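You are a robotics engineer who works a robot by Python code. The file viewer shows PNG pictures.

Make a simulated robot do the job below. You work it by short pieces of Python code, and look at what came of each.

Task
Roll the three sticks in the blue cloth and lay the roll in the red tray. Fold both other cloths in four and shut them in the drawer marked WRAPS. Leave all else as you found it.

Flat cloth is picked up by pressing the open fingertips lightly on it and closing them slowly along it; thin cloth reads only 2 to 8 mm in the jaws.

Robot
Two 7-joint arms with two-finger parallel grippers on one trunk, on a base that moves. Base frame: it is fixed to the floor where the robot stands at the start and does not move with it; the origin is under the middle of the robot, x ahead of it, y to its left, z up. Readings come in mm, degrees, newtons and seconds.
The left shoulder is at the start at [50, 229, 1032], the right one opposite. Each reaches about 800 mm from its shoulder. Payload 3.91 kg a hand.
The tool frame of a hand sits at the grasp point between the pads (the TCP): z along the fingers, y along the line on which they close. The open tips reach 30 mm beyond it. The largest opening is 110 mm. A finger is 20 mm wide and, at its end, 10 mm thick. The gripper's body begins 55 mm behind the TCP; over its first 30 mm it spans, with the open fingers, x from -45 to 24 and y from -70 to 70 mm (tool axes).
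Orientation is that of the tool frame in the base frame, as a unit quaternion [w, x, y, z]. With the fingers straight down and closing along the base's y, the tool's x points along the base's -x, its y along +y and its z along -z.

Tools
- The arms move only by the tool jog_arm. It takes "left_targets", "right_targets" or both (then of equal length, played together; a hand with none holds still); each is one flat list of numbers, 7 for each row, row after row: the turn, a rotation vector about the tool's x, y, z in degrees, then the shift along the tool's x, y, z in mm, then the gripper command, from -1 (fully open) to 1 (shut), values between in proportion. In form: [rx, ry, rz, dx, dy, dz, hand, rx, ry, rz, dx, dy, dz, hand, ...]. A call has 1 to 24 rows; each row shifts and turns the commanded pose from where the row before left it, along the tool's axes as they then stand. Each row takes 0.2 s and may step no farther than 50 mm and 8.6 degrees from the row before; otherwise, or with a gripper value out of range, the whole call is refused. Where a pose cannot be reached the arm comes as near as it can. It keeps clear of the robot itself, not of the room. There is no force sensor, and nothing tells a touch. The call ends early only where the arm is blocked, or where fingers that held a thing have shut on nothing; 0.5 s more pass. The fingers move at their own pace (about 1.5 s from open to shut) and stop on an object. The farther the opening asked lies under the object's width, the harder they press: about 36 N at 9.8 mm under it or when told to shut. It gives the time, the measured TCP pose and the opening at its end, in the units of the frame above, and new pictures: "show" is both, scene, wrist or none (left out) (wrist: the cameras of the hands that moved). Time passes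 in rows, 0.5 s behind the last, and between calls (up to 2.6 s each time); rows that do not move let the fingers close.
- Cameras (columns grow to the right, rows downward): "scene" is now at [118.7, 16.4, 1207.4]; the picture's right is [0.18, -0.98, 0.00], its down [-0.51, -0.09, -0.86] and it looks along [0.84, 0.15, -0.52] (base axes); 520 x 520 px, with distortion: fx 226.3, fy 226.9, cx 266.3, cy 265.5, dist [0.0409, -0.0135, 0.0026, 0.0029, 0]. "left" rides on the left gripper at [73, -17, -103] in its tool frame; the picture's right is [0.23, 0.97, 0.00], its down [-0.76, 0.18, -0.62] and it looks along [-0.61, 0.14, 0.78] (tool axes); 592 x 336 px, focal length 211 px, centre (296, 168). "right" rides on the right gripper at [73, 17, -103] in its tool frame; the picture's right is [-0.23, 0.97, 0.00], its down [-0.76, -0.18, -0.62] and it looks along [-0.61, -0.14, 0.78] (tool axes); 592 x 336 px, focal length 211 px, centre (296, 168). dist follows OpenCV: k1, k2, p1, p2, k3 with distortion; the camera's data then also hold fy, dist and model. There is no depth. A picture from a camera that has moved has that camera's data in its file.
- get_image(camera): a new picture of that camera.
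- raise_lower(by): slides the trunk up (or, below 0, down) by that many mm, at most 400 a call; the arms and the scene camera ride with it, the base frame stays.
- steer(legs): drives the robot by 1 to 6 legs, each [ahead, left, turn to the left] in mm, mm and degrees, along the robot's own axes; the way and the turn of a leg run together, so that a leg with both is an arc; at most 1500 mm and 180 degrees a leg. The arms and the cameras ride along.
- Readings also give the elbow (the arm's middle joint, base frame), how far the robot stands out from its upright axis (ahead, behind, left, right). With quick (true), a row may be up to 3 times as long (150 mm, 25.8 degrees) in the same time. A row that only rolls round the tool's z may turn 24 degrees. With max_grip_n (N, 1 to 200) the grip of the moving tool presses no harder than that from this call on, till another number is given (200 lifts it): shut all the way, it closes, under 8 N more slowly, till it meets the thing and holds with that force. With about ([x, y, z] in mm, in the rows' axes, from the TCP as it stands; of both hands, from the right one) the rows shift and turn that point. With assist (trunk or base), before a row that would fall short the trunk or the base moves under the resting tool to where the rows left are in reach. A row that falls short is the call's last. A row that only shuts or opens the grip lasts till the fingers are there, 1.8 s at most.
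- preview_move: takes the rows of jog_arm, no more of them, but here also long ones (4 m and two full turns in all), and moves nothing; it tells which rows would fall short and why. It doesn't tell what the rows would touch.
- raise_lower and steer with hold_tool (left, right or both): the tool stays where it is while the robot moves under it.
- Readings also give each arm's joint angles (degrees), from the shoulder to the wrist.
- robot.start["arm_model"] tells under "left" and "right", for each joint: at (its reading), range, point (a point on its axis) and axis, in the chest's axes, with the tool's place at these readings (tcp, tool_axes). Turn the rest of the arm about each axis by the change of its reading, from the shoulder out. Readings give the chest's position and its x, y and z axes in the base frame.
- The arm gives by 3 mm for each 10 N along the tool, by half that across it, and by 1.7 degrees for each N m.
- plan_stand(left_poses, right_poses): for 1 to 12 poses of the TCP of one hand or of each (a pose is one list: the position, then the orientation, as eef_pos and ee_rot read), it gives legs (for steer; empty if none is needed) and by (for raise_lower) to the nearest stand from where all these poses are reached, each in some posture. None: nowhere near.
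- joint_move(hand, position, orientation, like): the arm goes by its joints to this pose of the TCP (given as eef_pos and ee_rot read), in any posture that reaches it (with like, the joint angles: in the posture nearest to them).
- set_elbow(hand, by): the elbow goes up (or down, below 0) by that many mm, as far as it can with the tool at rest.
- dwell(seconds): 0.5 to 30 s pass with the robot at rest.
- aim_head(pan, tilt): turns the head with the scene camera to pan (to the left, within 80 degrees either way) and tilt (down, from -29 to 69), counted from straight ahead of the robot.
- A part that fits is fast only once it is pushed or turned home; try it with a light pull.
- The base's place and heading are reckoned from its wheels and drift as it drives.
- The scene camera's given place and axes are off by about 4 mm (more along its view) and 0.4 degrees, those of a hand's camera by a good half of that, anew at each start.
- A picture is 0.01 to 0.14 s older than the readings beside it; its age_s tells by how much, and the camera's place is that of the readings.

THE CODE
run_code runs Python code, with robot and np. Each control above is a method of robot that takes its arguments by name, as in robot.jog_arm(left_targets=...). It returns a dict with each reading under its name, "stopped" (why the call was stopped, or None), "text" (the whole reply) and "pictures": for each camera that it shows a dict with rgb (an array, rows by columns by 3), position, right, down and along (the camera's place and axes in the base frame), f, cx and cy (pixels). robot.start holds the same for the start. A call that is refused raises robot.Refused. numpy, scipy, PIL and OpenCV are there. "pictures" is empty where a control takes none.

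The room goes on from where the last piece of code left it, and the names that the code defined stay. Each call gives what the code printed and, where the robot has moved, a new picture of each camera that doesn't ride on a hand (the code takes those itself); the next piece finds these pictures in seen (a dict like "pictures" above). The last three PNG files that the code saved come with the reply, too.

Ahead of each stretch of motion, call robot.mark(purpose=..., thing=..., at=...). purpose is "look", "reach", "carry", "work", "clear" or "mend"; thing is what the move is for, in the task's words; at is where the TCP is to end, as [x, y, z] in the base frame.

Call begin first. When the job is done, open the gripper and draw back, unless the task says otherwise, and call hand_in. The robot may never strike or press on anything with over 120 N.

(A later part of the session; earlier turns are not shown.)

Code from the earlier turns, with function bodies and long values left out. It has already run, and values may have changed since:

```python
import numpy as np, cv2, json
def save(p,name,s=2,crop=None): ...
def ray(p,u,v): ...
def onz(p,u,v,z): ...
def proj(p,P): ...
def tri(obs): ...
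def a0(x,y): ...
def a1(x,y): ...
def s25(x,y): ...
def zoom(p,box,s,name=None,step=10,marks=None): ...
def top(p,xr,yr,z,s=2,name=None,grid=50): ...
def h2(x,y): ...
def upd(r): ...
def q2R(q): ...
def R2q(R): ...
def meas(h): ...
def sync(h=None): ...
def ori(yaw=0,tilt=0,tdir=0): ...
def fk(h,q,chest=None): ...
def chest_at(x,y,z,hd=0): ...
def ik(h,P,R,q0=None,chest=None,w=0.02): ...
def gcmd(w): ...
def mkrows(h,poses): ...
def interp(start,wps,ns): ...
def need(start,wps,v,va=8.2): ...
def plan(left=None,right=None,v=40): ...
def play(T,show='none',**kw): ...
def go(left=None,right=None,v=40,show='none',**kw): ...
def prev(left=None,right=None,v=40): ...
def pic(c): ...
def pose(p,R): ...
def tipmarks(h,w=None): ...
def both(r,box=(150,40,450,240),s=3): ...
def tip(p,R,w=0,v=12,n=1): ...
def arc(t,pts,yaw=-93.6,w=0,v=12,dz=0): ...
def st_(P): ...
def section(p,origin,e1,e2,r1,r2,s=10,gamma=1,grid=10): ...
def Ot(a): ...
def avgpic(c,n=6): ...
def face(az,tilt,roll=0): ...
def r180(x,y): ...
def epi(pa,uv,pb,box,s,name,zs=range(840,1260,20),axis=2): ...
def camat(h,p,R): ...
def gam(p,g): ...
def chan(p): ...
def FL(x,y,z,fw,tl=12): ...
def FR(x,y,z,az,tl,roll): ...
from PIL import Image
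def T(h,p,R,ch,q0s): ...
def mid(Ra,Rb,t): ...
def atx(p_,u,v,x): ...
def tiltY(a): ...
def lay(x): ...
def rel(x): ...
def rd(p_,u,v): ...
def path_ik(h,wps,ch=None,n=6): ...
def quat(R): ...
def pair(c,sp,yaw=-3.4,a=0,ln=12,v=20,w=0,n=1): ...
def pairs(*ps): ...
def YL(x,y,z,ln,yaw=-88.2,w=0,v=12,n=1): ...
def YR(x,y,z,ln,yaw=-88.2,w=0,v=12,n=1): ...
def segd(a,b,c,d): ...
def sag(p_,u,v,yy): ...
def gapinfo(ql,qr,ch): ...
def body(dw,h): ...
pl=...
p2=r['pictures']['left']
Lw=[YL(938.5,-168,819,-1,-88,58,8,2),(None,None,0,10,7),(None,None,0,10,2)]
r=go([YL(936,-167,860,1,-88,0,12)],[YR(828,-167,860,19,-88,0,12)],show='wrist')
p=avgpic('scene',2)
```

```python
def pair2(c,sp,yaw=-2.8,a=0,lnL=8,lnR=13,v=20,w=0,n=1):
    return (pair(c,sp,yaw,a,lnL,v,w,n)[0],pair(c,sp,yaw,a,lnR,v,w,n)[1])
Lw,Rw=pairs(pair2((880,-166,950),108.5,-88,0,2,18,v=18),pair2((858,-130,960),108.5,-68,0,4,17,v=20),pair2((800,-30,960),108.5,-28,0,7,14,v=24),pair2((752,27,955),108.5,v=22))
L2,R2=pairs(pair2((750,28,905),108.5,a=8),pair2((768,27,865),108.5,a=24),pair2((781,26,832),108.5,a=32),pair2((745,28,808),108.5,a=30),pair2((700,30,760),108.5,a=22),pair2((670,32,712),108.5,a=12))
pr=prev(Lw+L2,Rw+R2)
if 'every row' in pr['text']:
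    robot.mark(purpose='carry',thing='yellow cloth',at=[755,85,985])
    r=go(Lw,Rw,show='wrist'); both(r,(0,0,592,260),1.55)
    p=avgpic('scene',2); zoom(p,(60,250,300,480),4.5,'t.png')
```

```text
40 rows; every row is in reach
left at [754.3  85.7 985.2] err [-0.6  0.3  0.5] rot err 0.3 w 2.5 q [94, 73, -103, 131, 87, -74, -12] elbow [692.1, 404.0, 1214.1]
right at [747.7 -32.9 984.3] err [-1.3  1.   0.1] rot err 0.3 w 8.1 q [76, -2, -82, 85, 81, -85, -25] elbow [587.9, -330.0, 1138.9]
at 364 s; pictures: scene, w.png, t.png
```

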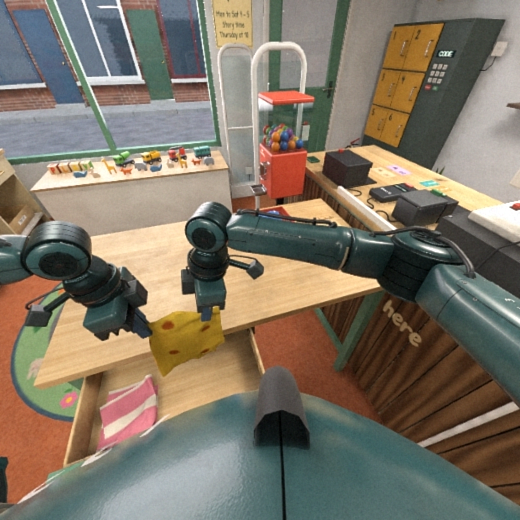

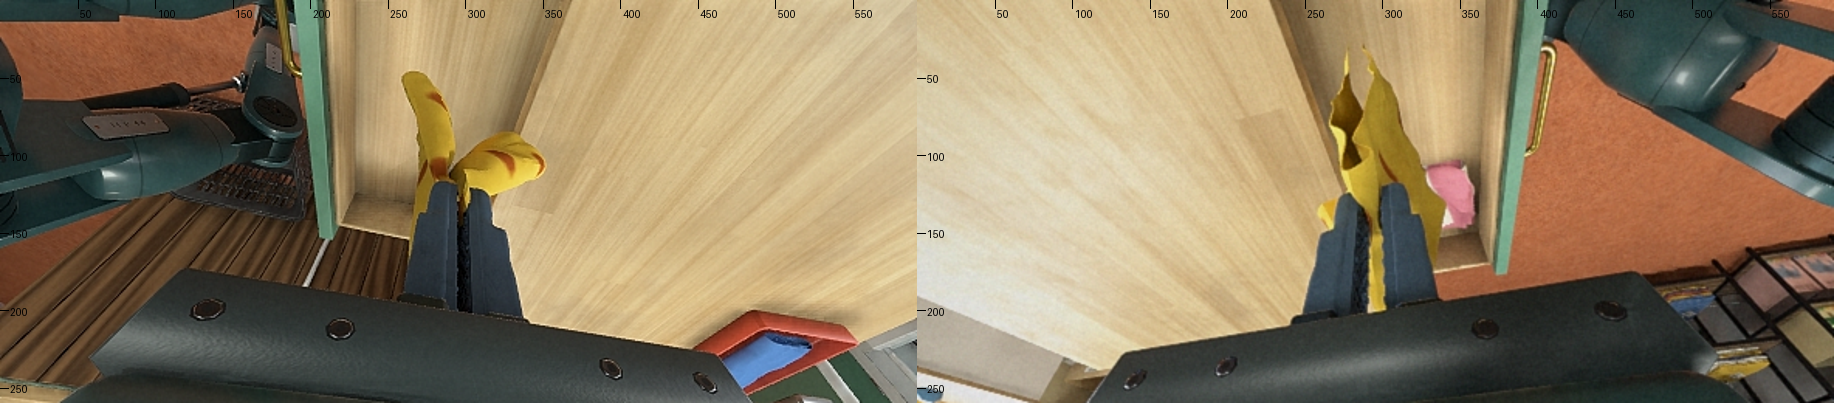

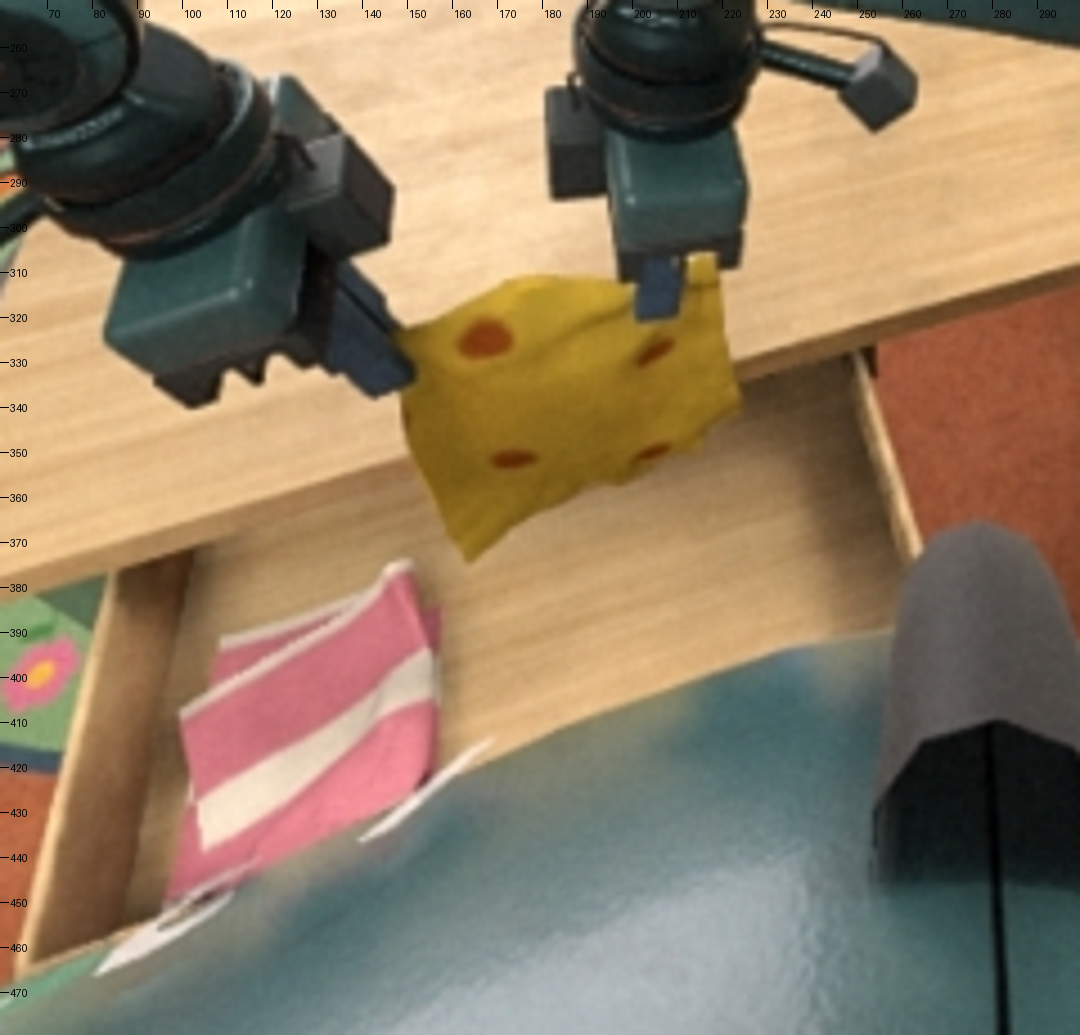

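```python
pl=avgpic('left',2); pr_=avgpic('right',2)
zoom(pl,(190,20,390,170),5,'a.png'); zoom(pr_,(220,10,420,190),5,'b.png')
print('near tube',tri([(p,164,374),(pl,262,46)]),'right corner',tri([(p,223.5,339.5),(pr_,288,30)]))
for nm,p_,u,v in [('far tube',pl,351,108),('far tube',pl,335,86),('R far',pr_,277,30)]:
    print(nm,[np.round(onz(p_,u,v,z)) for z in (825,845)])
print('drawer R inner top corner',np.round(onz(pl,218,145,759)),'floor corner',np.round(onz(pl,229,125,693)),'panel',np.round(onz(pl,206,153,772)),np.round(onz(pl,215.5,153,772)))
print('L',np.round(onz(pr_,366,168,759)),np.round(onz(pr_,373,176,772)),np.round(onz(pr_,381,176,772)))
print('edge',np.round(onz(pl,361,0,802)),np.round(onz(pl,322,125,802)),np.round(onz(pr_,227,0,802)),np.round(onz(pr_,266,105,802)))
print('pink',np.round(onz(p,157,385,696)),np.round(onz(p,149,374.5,702)))
```

```text
near tube (array([714.3,  91.2, 835.7]), [array([-1.6,  2.4]), array([3.1, 4.9])]) right corner (array([742. , -55.7, 849.3]), [array([0.2, 0.1]), array([-0.2,  0.7])])
far tube [array([830.,  39., 825.]), array([823.,  50., 845.])]
far tube [array([800.,  64., 825.]), array([796.,  72., 845.])]
R far [array([754., -52., 825.]), array([752., -58., 845.])]
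drawer R inner top corner [ 624. -126.  759.] floor corner [ 629. -123.  693.] panel [ 603. -140.  772.] [ 622. -136.  772.]
L [657. 304. 759.] [644. 324. 772.] [625. 331. 772.]
edge [804. 146. 802.] [805. -10. 802.] [796. -84. 802.] [805.  41. 802.]
pink [767. 144. 696.] [801. 162. 702.]
at 365 s; pictures: a.png, b.png
```

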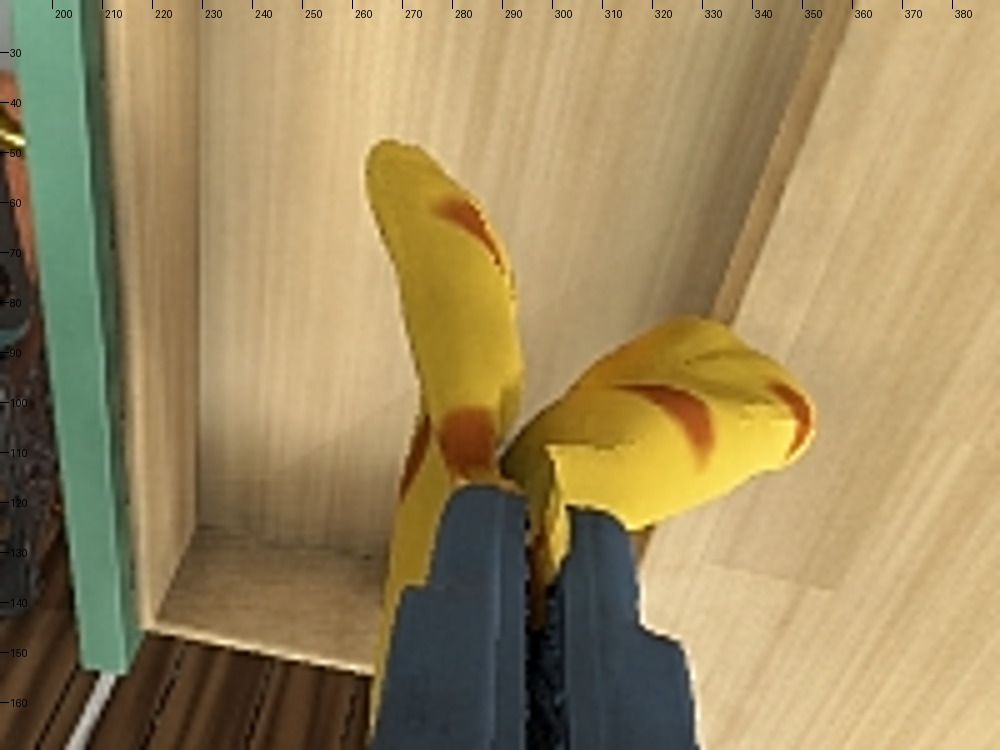

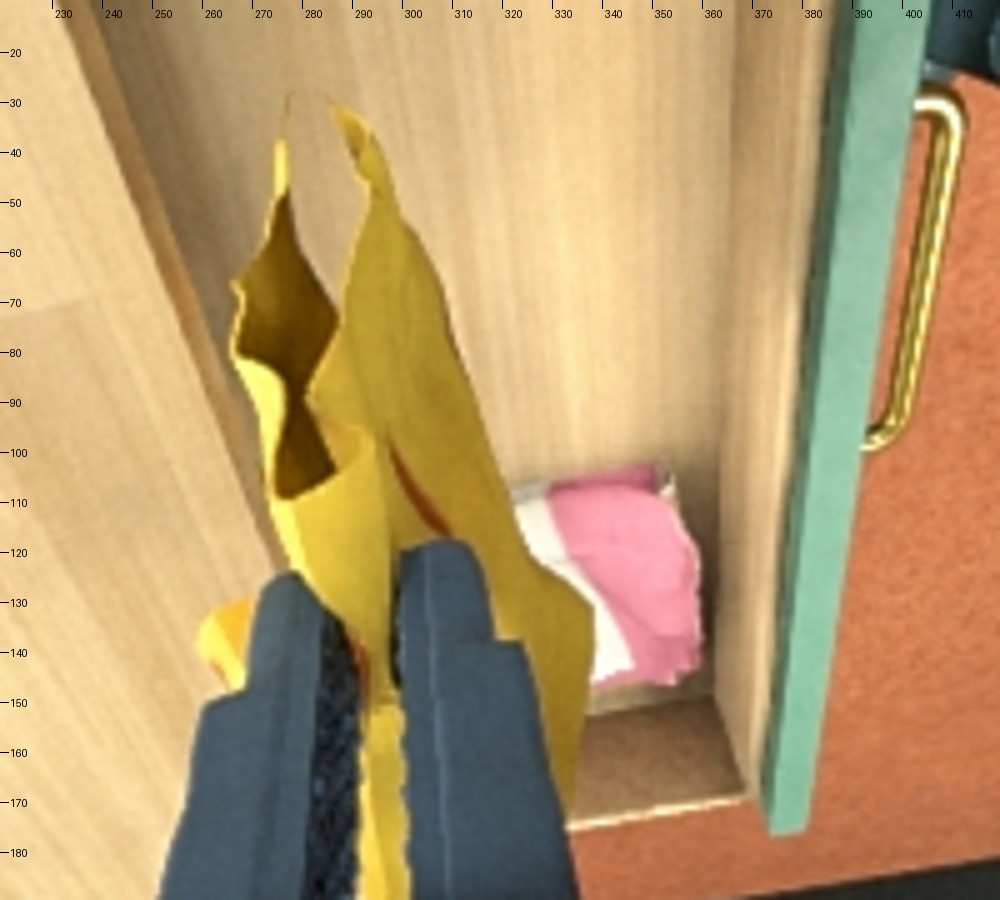

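```python
for amax in (55,48,42):
    Lw,Rw=pairs(pair2((718,29,925),108.5,v=18),pair2((712,29,845),108.5,a=4,v=20),pair2((728,28,831),108.5,a=amax*.5,v=12),pair2((754,27,828),108.5,a=amax,v=12))
    L2,R2=pairs(pair2((745,27,800),108.5,a=amax-2),pair2((705,30,755),108.5,a=30),pair2((672,32,714),108.5,a=12))
    pr=prev(Lw+L2,Rw+R2)
    if 'every row' in pr['text']: break
print(amax)
if 'every row' in pr['text']:
    r=go(Lw,Rw,show='wrist'); both(r,(100,0,500,240),2.3)
    p=avgpic('scene',2); zoom(p,(60,280,300,480),4.5,'t.png')
```

```text
23 rows; every row is in reach
55
left at [732.2  87.6 845.4] err [-0.3  1.1  0.4] rot err 0.3 w 2.5 q [54, 57, -124, 133, -25, -90, 36] elbow [708.0, 353.0, 1094.9]
right at [724.7 -30.9 844.2] err [-2.4  1.9 -0.6] rot err 0.2 w 2.8 q [56, 6, -110, 102, -8, -67, 9] elbow [525.0, -353.1, 1029.0]
at 369 s; pictures: scene, w.png, t.png
```

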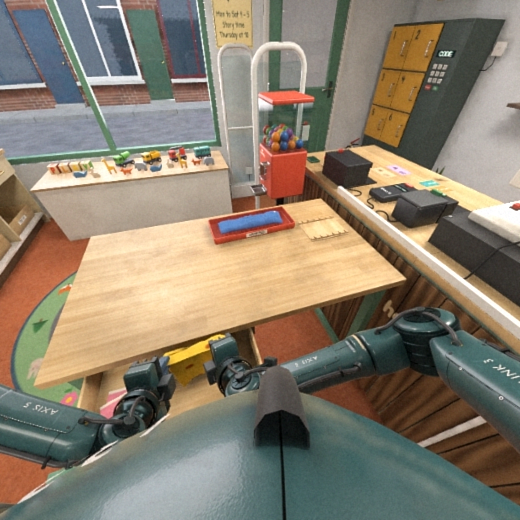

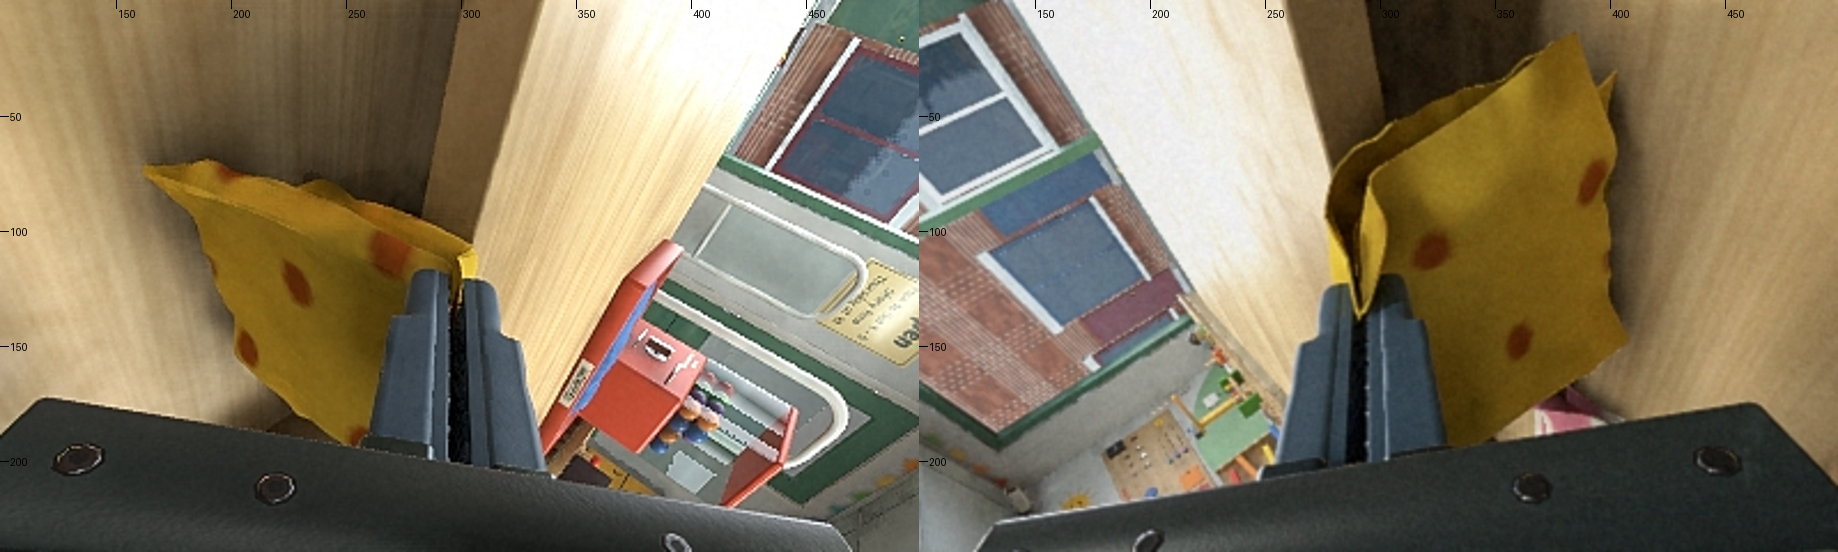

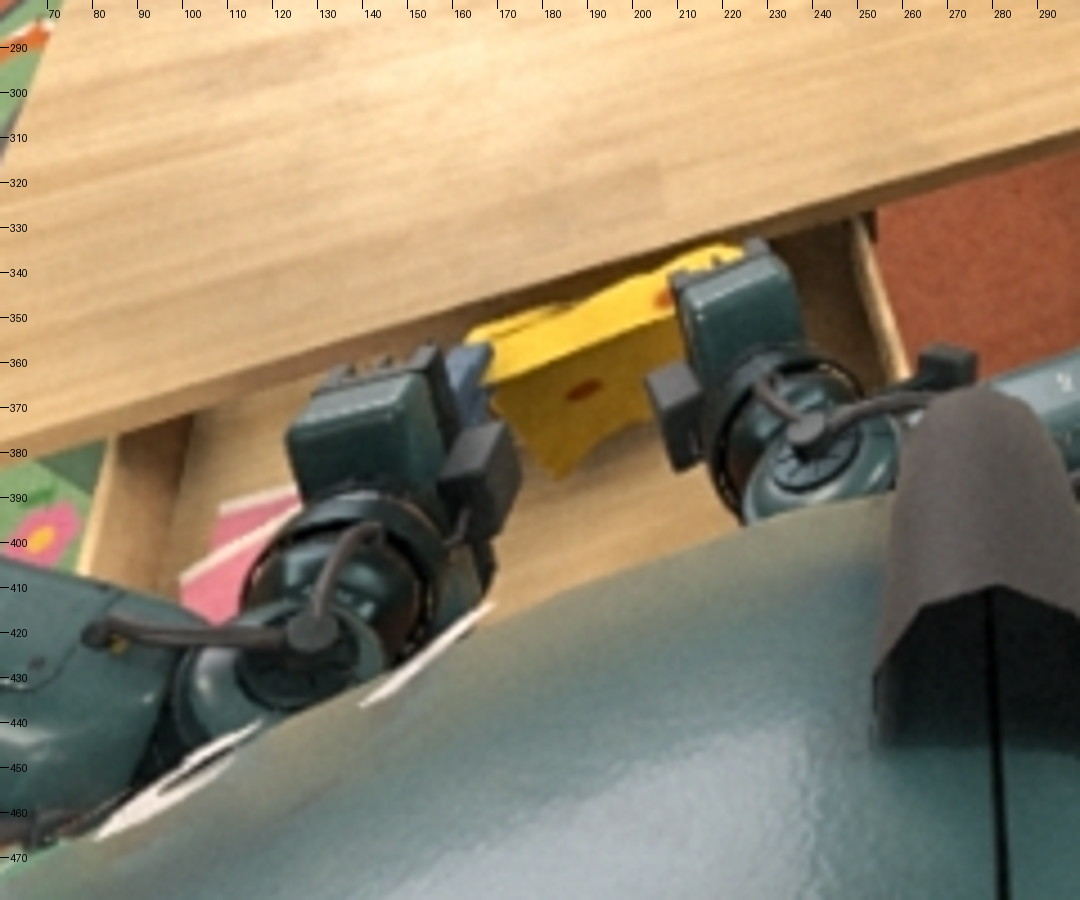

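```python
pl=avgpic('left',2); pr_=avgpic('right',2)
print('near tube',tri([(p,183.5,386),(pl,162,72),(pr_,408,150)]))
print('R corner a',[np.round(onz(pr_,384,13,z)) for z in (700,715,730)],'b',[np.round(onz(pr_,402,31,z)) for z in (700,715,730)])
zoom(pl,(140,40,340,220),5,'a.png'); zoom(pr_,(250,0,450,200),5,'b.png')
```

```text
near tube (array([731.6,  77.1, 707.2]), [array([-0.8,  0.7]), array([0.4, 1.9]), array([-0.6, -1.4])])
R corner a [array([778., -53., 700.]), array([766., -59., 715.]), array([755., -64., 730.])] b [array([759., -41., 700.]), array([749., -47., 715.]), array([740., -54., 730.])]
at 370 s; pictures: a.png, b.png
```

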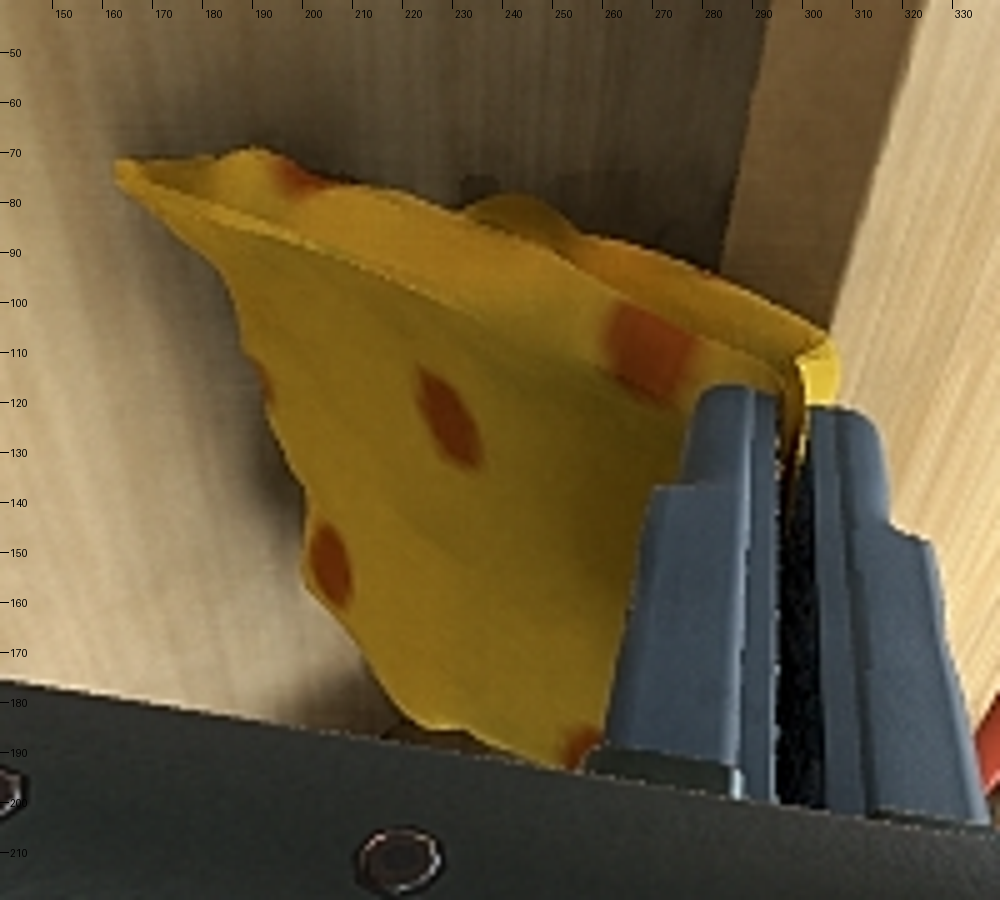

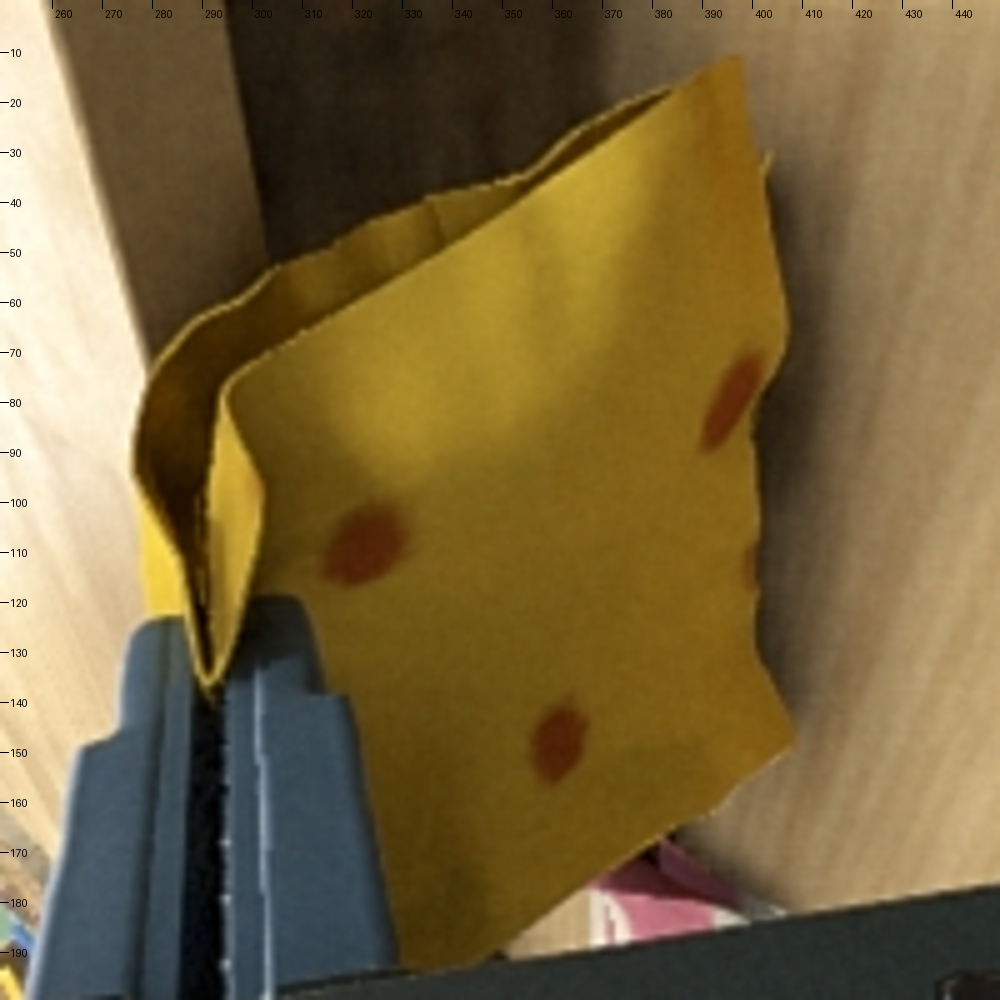

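```python
Y=-3.5
Lw,Rw=pairs(pair2((777,27,829),108.5,Y,a=38,v=9),pair2((778,27,817),108.5,Y,a=36,v=7),pair2((768,27,810),108.5,Y,a=35,v=7),pair2((738,29,795),108.5,Y,a=33,v=10))
L2,R2=pairs(pair2((698,31,762),108.5,Y,a=24,v=11),pair2((671,33,715),108.5,Y,a=9,v=10))
pr=prev(Lw+L2,Rw+R2)
if 'every row' in pr['text']:
    r=go(Lw,Rw,show='wrist'); both(r,(100,0,500,240),2.3)
    p=avgpic('scene',2); zoom(p,(60,280,300,480),4.5,'t.png')
```

```text
22 rows; every row is in reach
left at [724.8  88.9 819.8] err [-0.6  0.6 -0.1] rot err 0.1 w 2.5 q [60, 62, -120, 133, 0, -70, 30] elbow [706.1, 371.1, 1123.0]
right at [716.6 -29.2 819.1] err [-1.8  1.7 -0.4] rot err 0.2 w 2.8 q [59, 4, -106, 98, 22, -63, 0] elbow [538.9, -349.1, 1044.9]
at 372 s; pictures: scene, w.png, t.png
```

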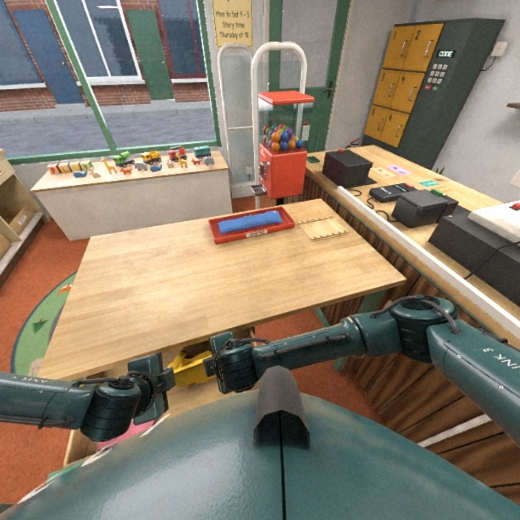

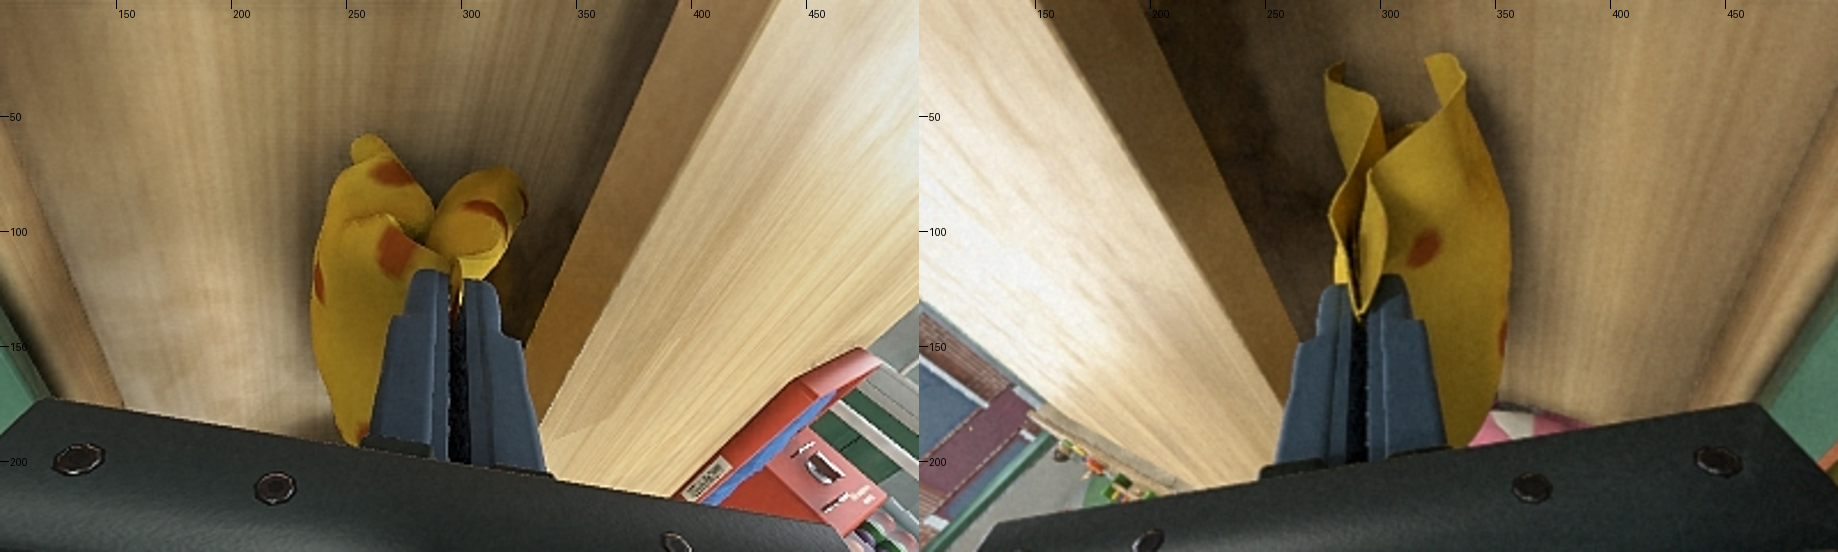

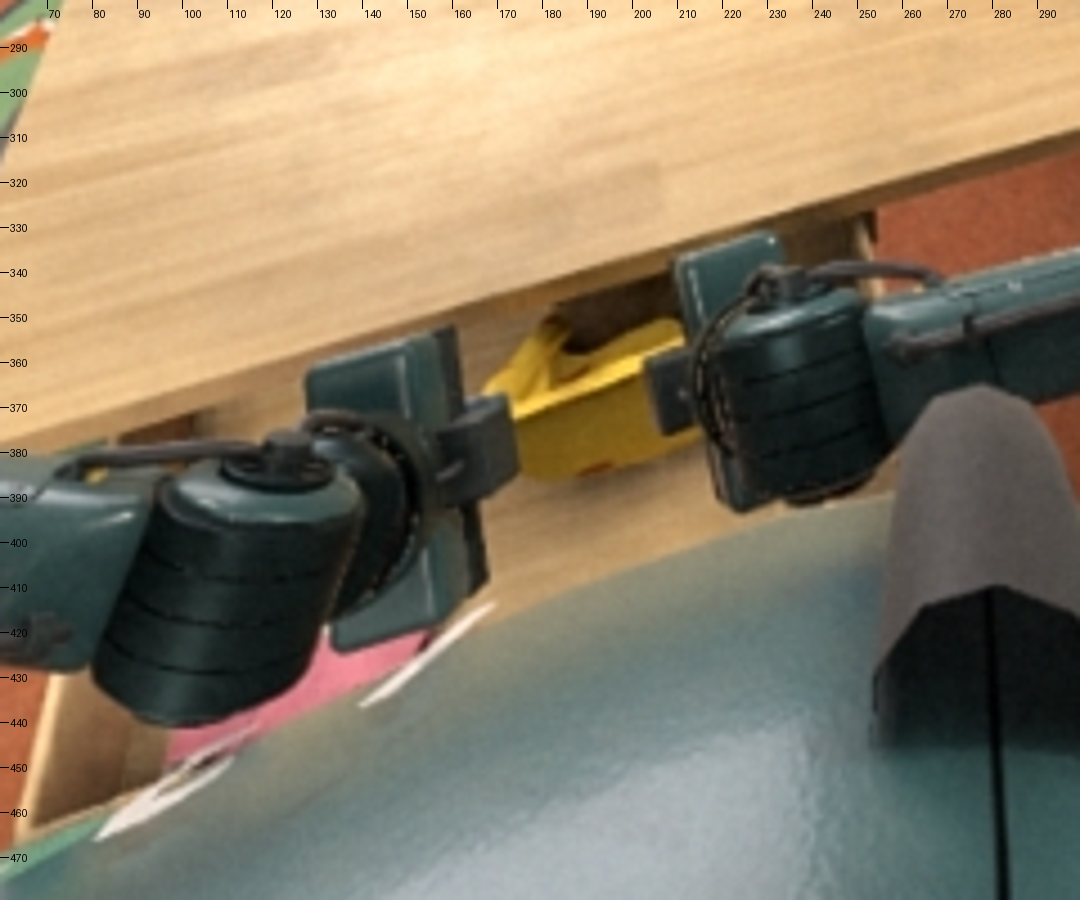

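```python
pl,pr_=r['pictures']['left'],r['pictures']['right']
print([np.round(onz(p_,u,v,697)) for p_,u,v in ((pl,259,58),(pl,320,73),(pr_,325,24),(pr_,280,27))])
L2,R2=pairs(pair2((700,31,772),108.5,Y,a=26,v=11),pair2((678,32,748),108.5,Y,a=17,v=9))
r=go(L2,R2,show='wrist'); both(r,(100,0,500,240),2.3)
pl,pr_=r['pictures']['left'],r['pictures']['right']
a=top(pl,(620,840),(-120,140),699,2.6,None,20); b=top(pr_,(620,840),(-120,140),699,2.6,None,20)
o=Image.new('RGB',(a.width*2,a.height)); o.paste(a,(0,0)); o.paste(b,(a.width,0)); o.save('t.png')
```

```text
[array([756.,  93., 697.]), array([836.,  72., 697.]), array([750., -56., 697.]), array([798., -58., 697.])]
left at [672.   91.6 777. ] err [-0.9  0.8  0.6] rot err 0.2 w 2.5 q [59, 60, -122, 130, 12, -62, 29] elbow [710.0, 361.0, 1113.1]
right at [664.2 -26.7 776.3] err [-1.5  1.7  0.3] rot err 0.3 w 2.8 q [56, 4, -108, 96, 37, -62, -4] elbow [532.8, -345.0, 1034.0]
at 375 s; pictures: scene, w.png, t.png
```

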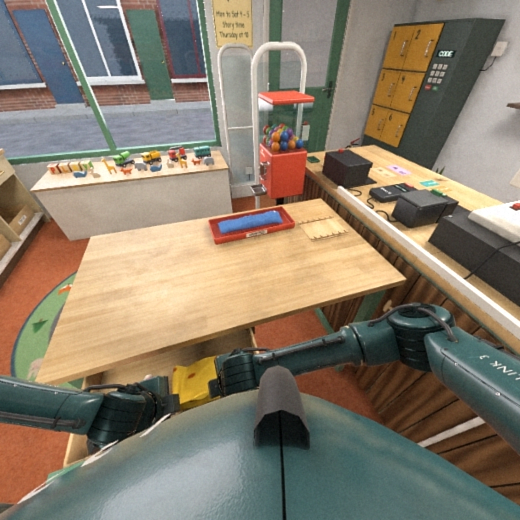

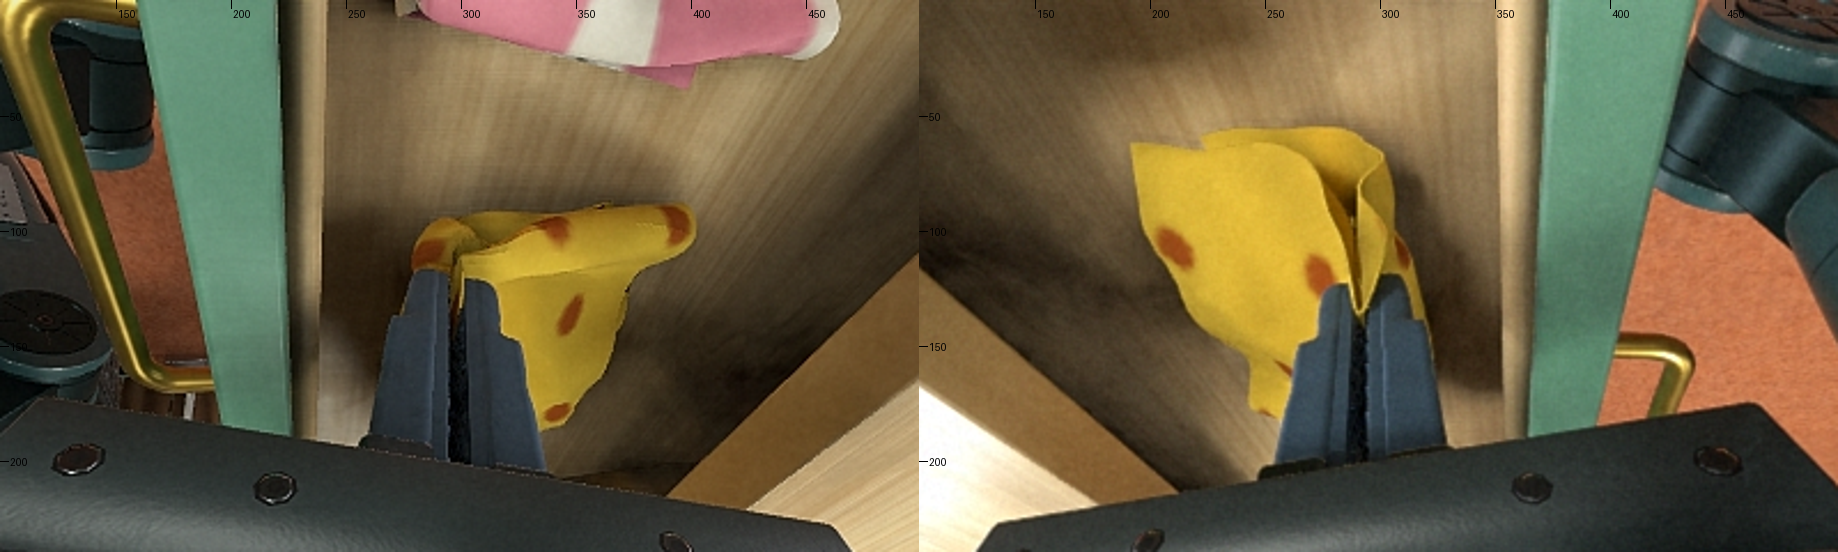

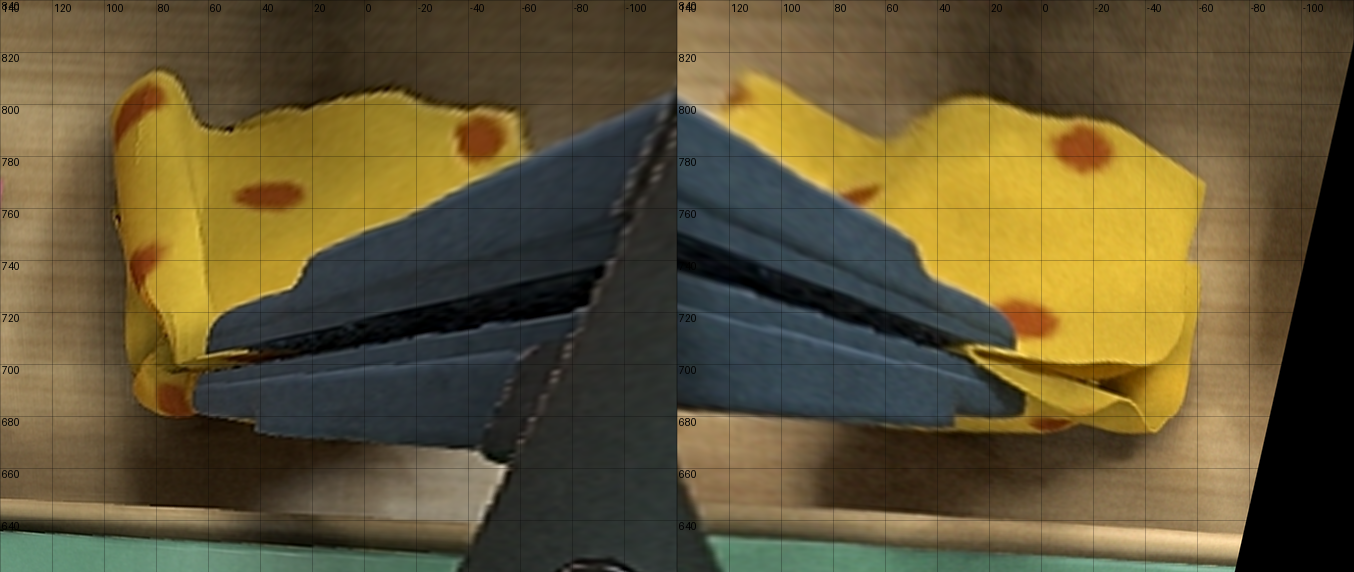

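```python
L2,R2=pairs(pair2((666,33,755),108.5,Y,a=12,v=7),pair2((668,33,718),108.5,Y,a=8,v=9))
r=go(L2,R2,show='wrist'); both(r,(100,0,500,240),2.3)
pl,pr_=r['pictures']['left'],r['pictures']['right']
a=top(pl,(620,840),(-120,140),699,2.6,None,20); b=top(pr_,(620,840),(-120,140),699,2.6,None,20)
o=Image.new('RGB',(a.width*2,a.height)); o.paste(a,(0,0)); o.paste(b,(a.width,0)); o.save('t.png')
```

```text
left at [666.5  91.7 747.2] err [-0.9  0.1 -0.2] rot err 0.2 w 2.5 q [59, 58, -122, 123, 24, -52, 23] elbow [716.0, 351.9, 1108.9]
right at [659.1 -25.5 747.3] err [-1.1  2.1  0.4] rot err 0.3 w 2.8 q [55, 2, -107, 87, 49, -59, -13] elbow [530.9, -333.0, 1026.0]
at 376 s; pictures: scene, w.png, t.png
```

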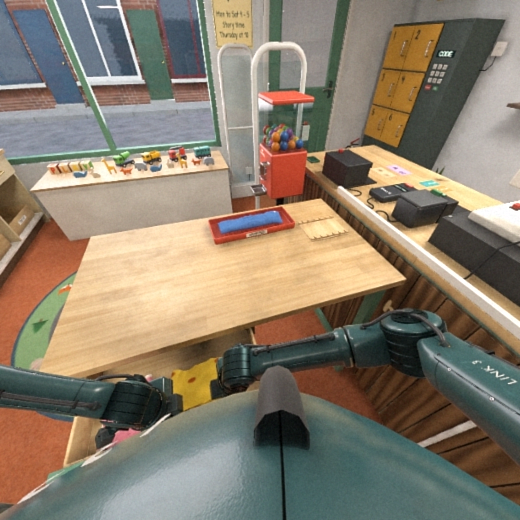

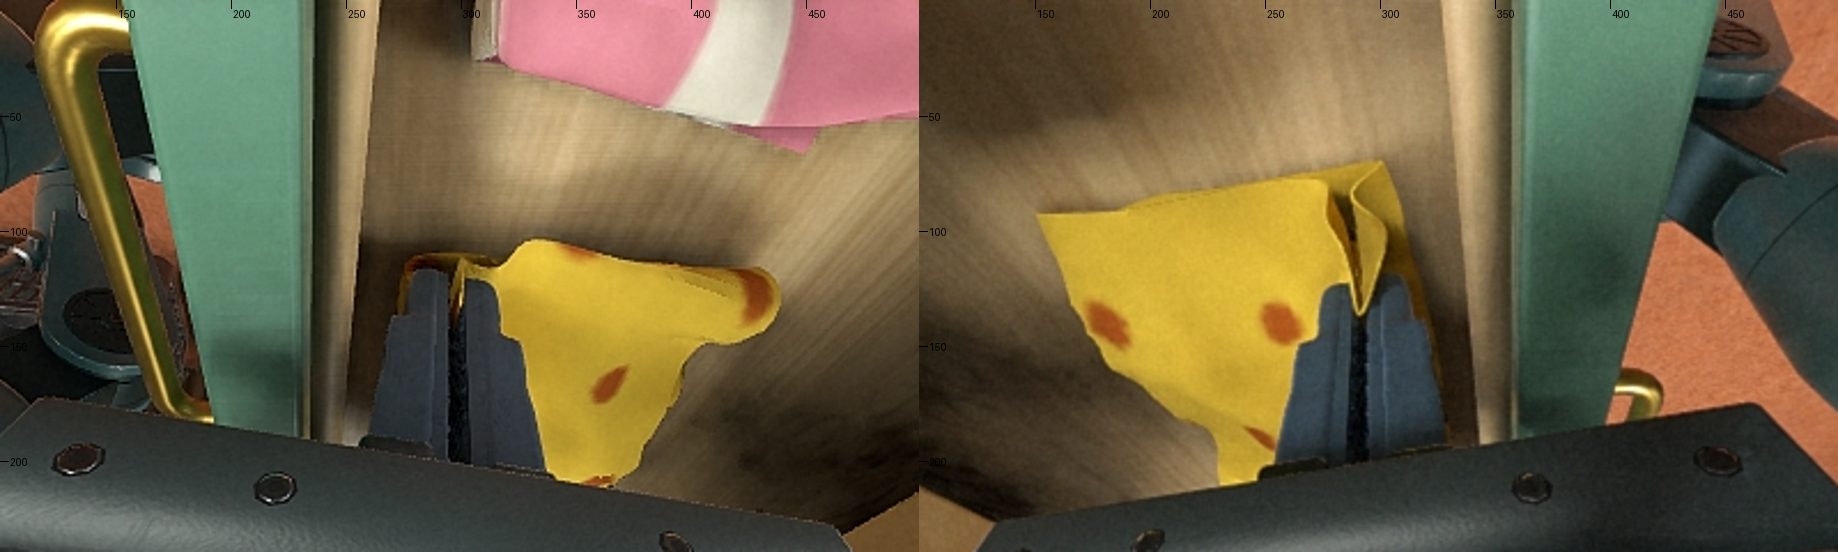

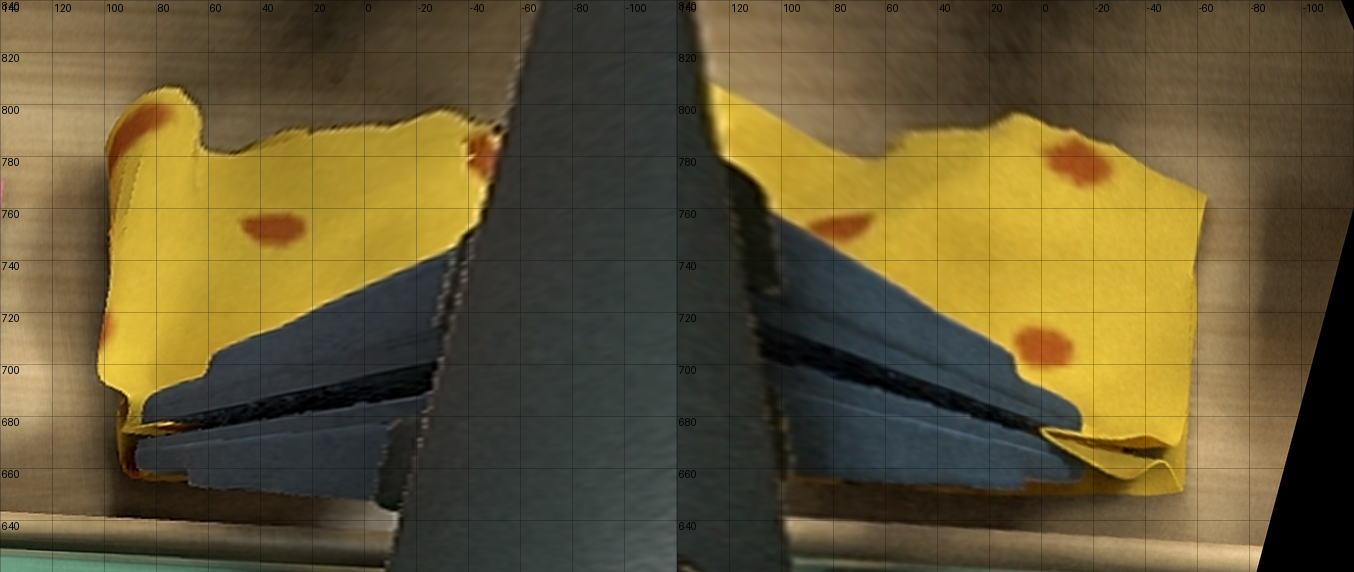

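```python
robot.mark(purpose='clear',thing='yellow cloth',at=[705,30,875])
Lw,Rw=pairs(pair2((669,33,719),108.5,Y,a=2,w=16,v=10,n=3),pair2((665,33,742),110,Y,a=-1,w=16,v=8),pair2((667,33,785),114,Y,a=0,w=18,v=22),pair2((705,30,845),135,Y,a=0,w=18,v=35))
r=go(Lw,Rw,show='wrist')
pl=avgpic('left',2); pr_=avgpic('right',2); both({'pictures':{'left':pl,'right':pr_}},(180,0,420,200),3.8)
a=top(pl,(620,840),(-120,140),702,2.6,None,20); b=top(pr_,(620,840),(-120,140),702,2.6,None,20)
o=Image.new('RGB',(a.width*2,a.height)); o.paste(a,(0,0)); o.paste(b,(a.width,0)); o.save('t.png')
p=avgpic('scene',2); zoom(p,(60,280,300,480),4.5,'s.png')
```

```text
left at [708.4 102.4 875.4] err [-1.   0.9  0.7] rot err 0.2 w 19.2 q [86, 72, -121, 133, 64, -58, -3] elbow [696.0, 400.1, 1193.0]
right at [699.  -42.5 873.9] err [-1.5  1.6 -0.3] rot err 0.4 w 18.9 q [68, 3, -95, 91, 72, -73, -21] elbow [564.1, -353.0, 1093.0]
at 379 s; pictures: scene, w.png, t.png, s.png
```

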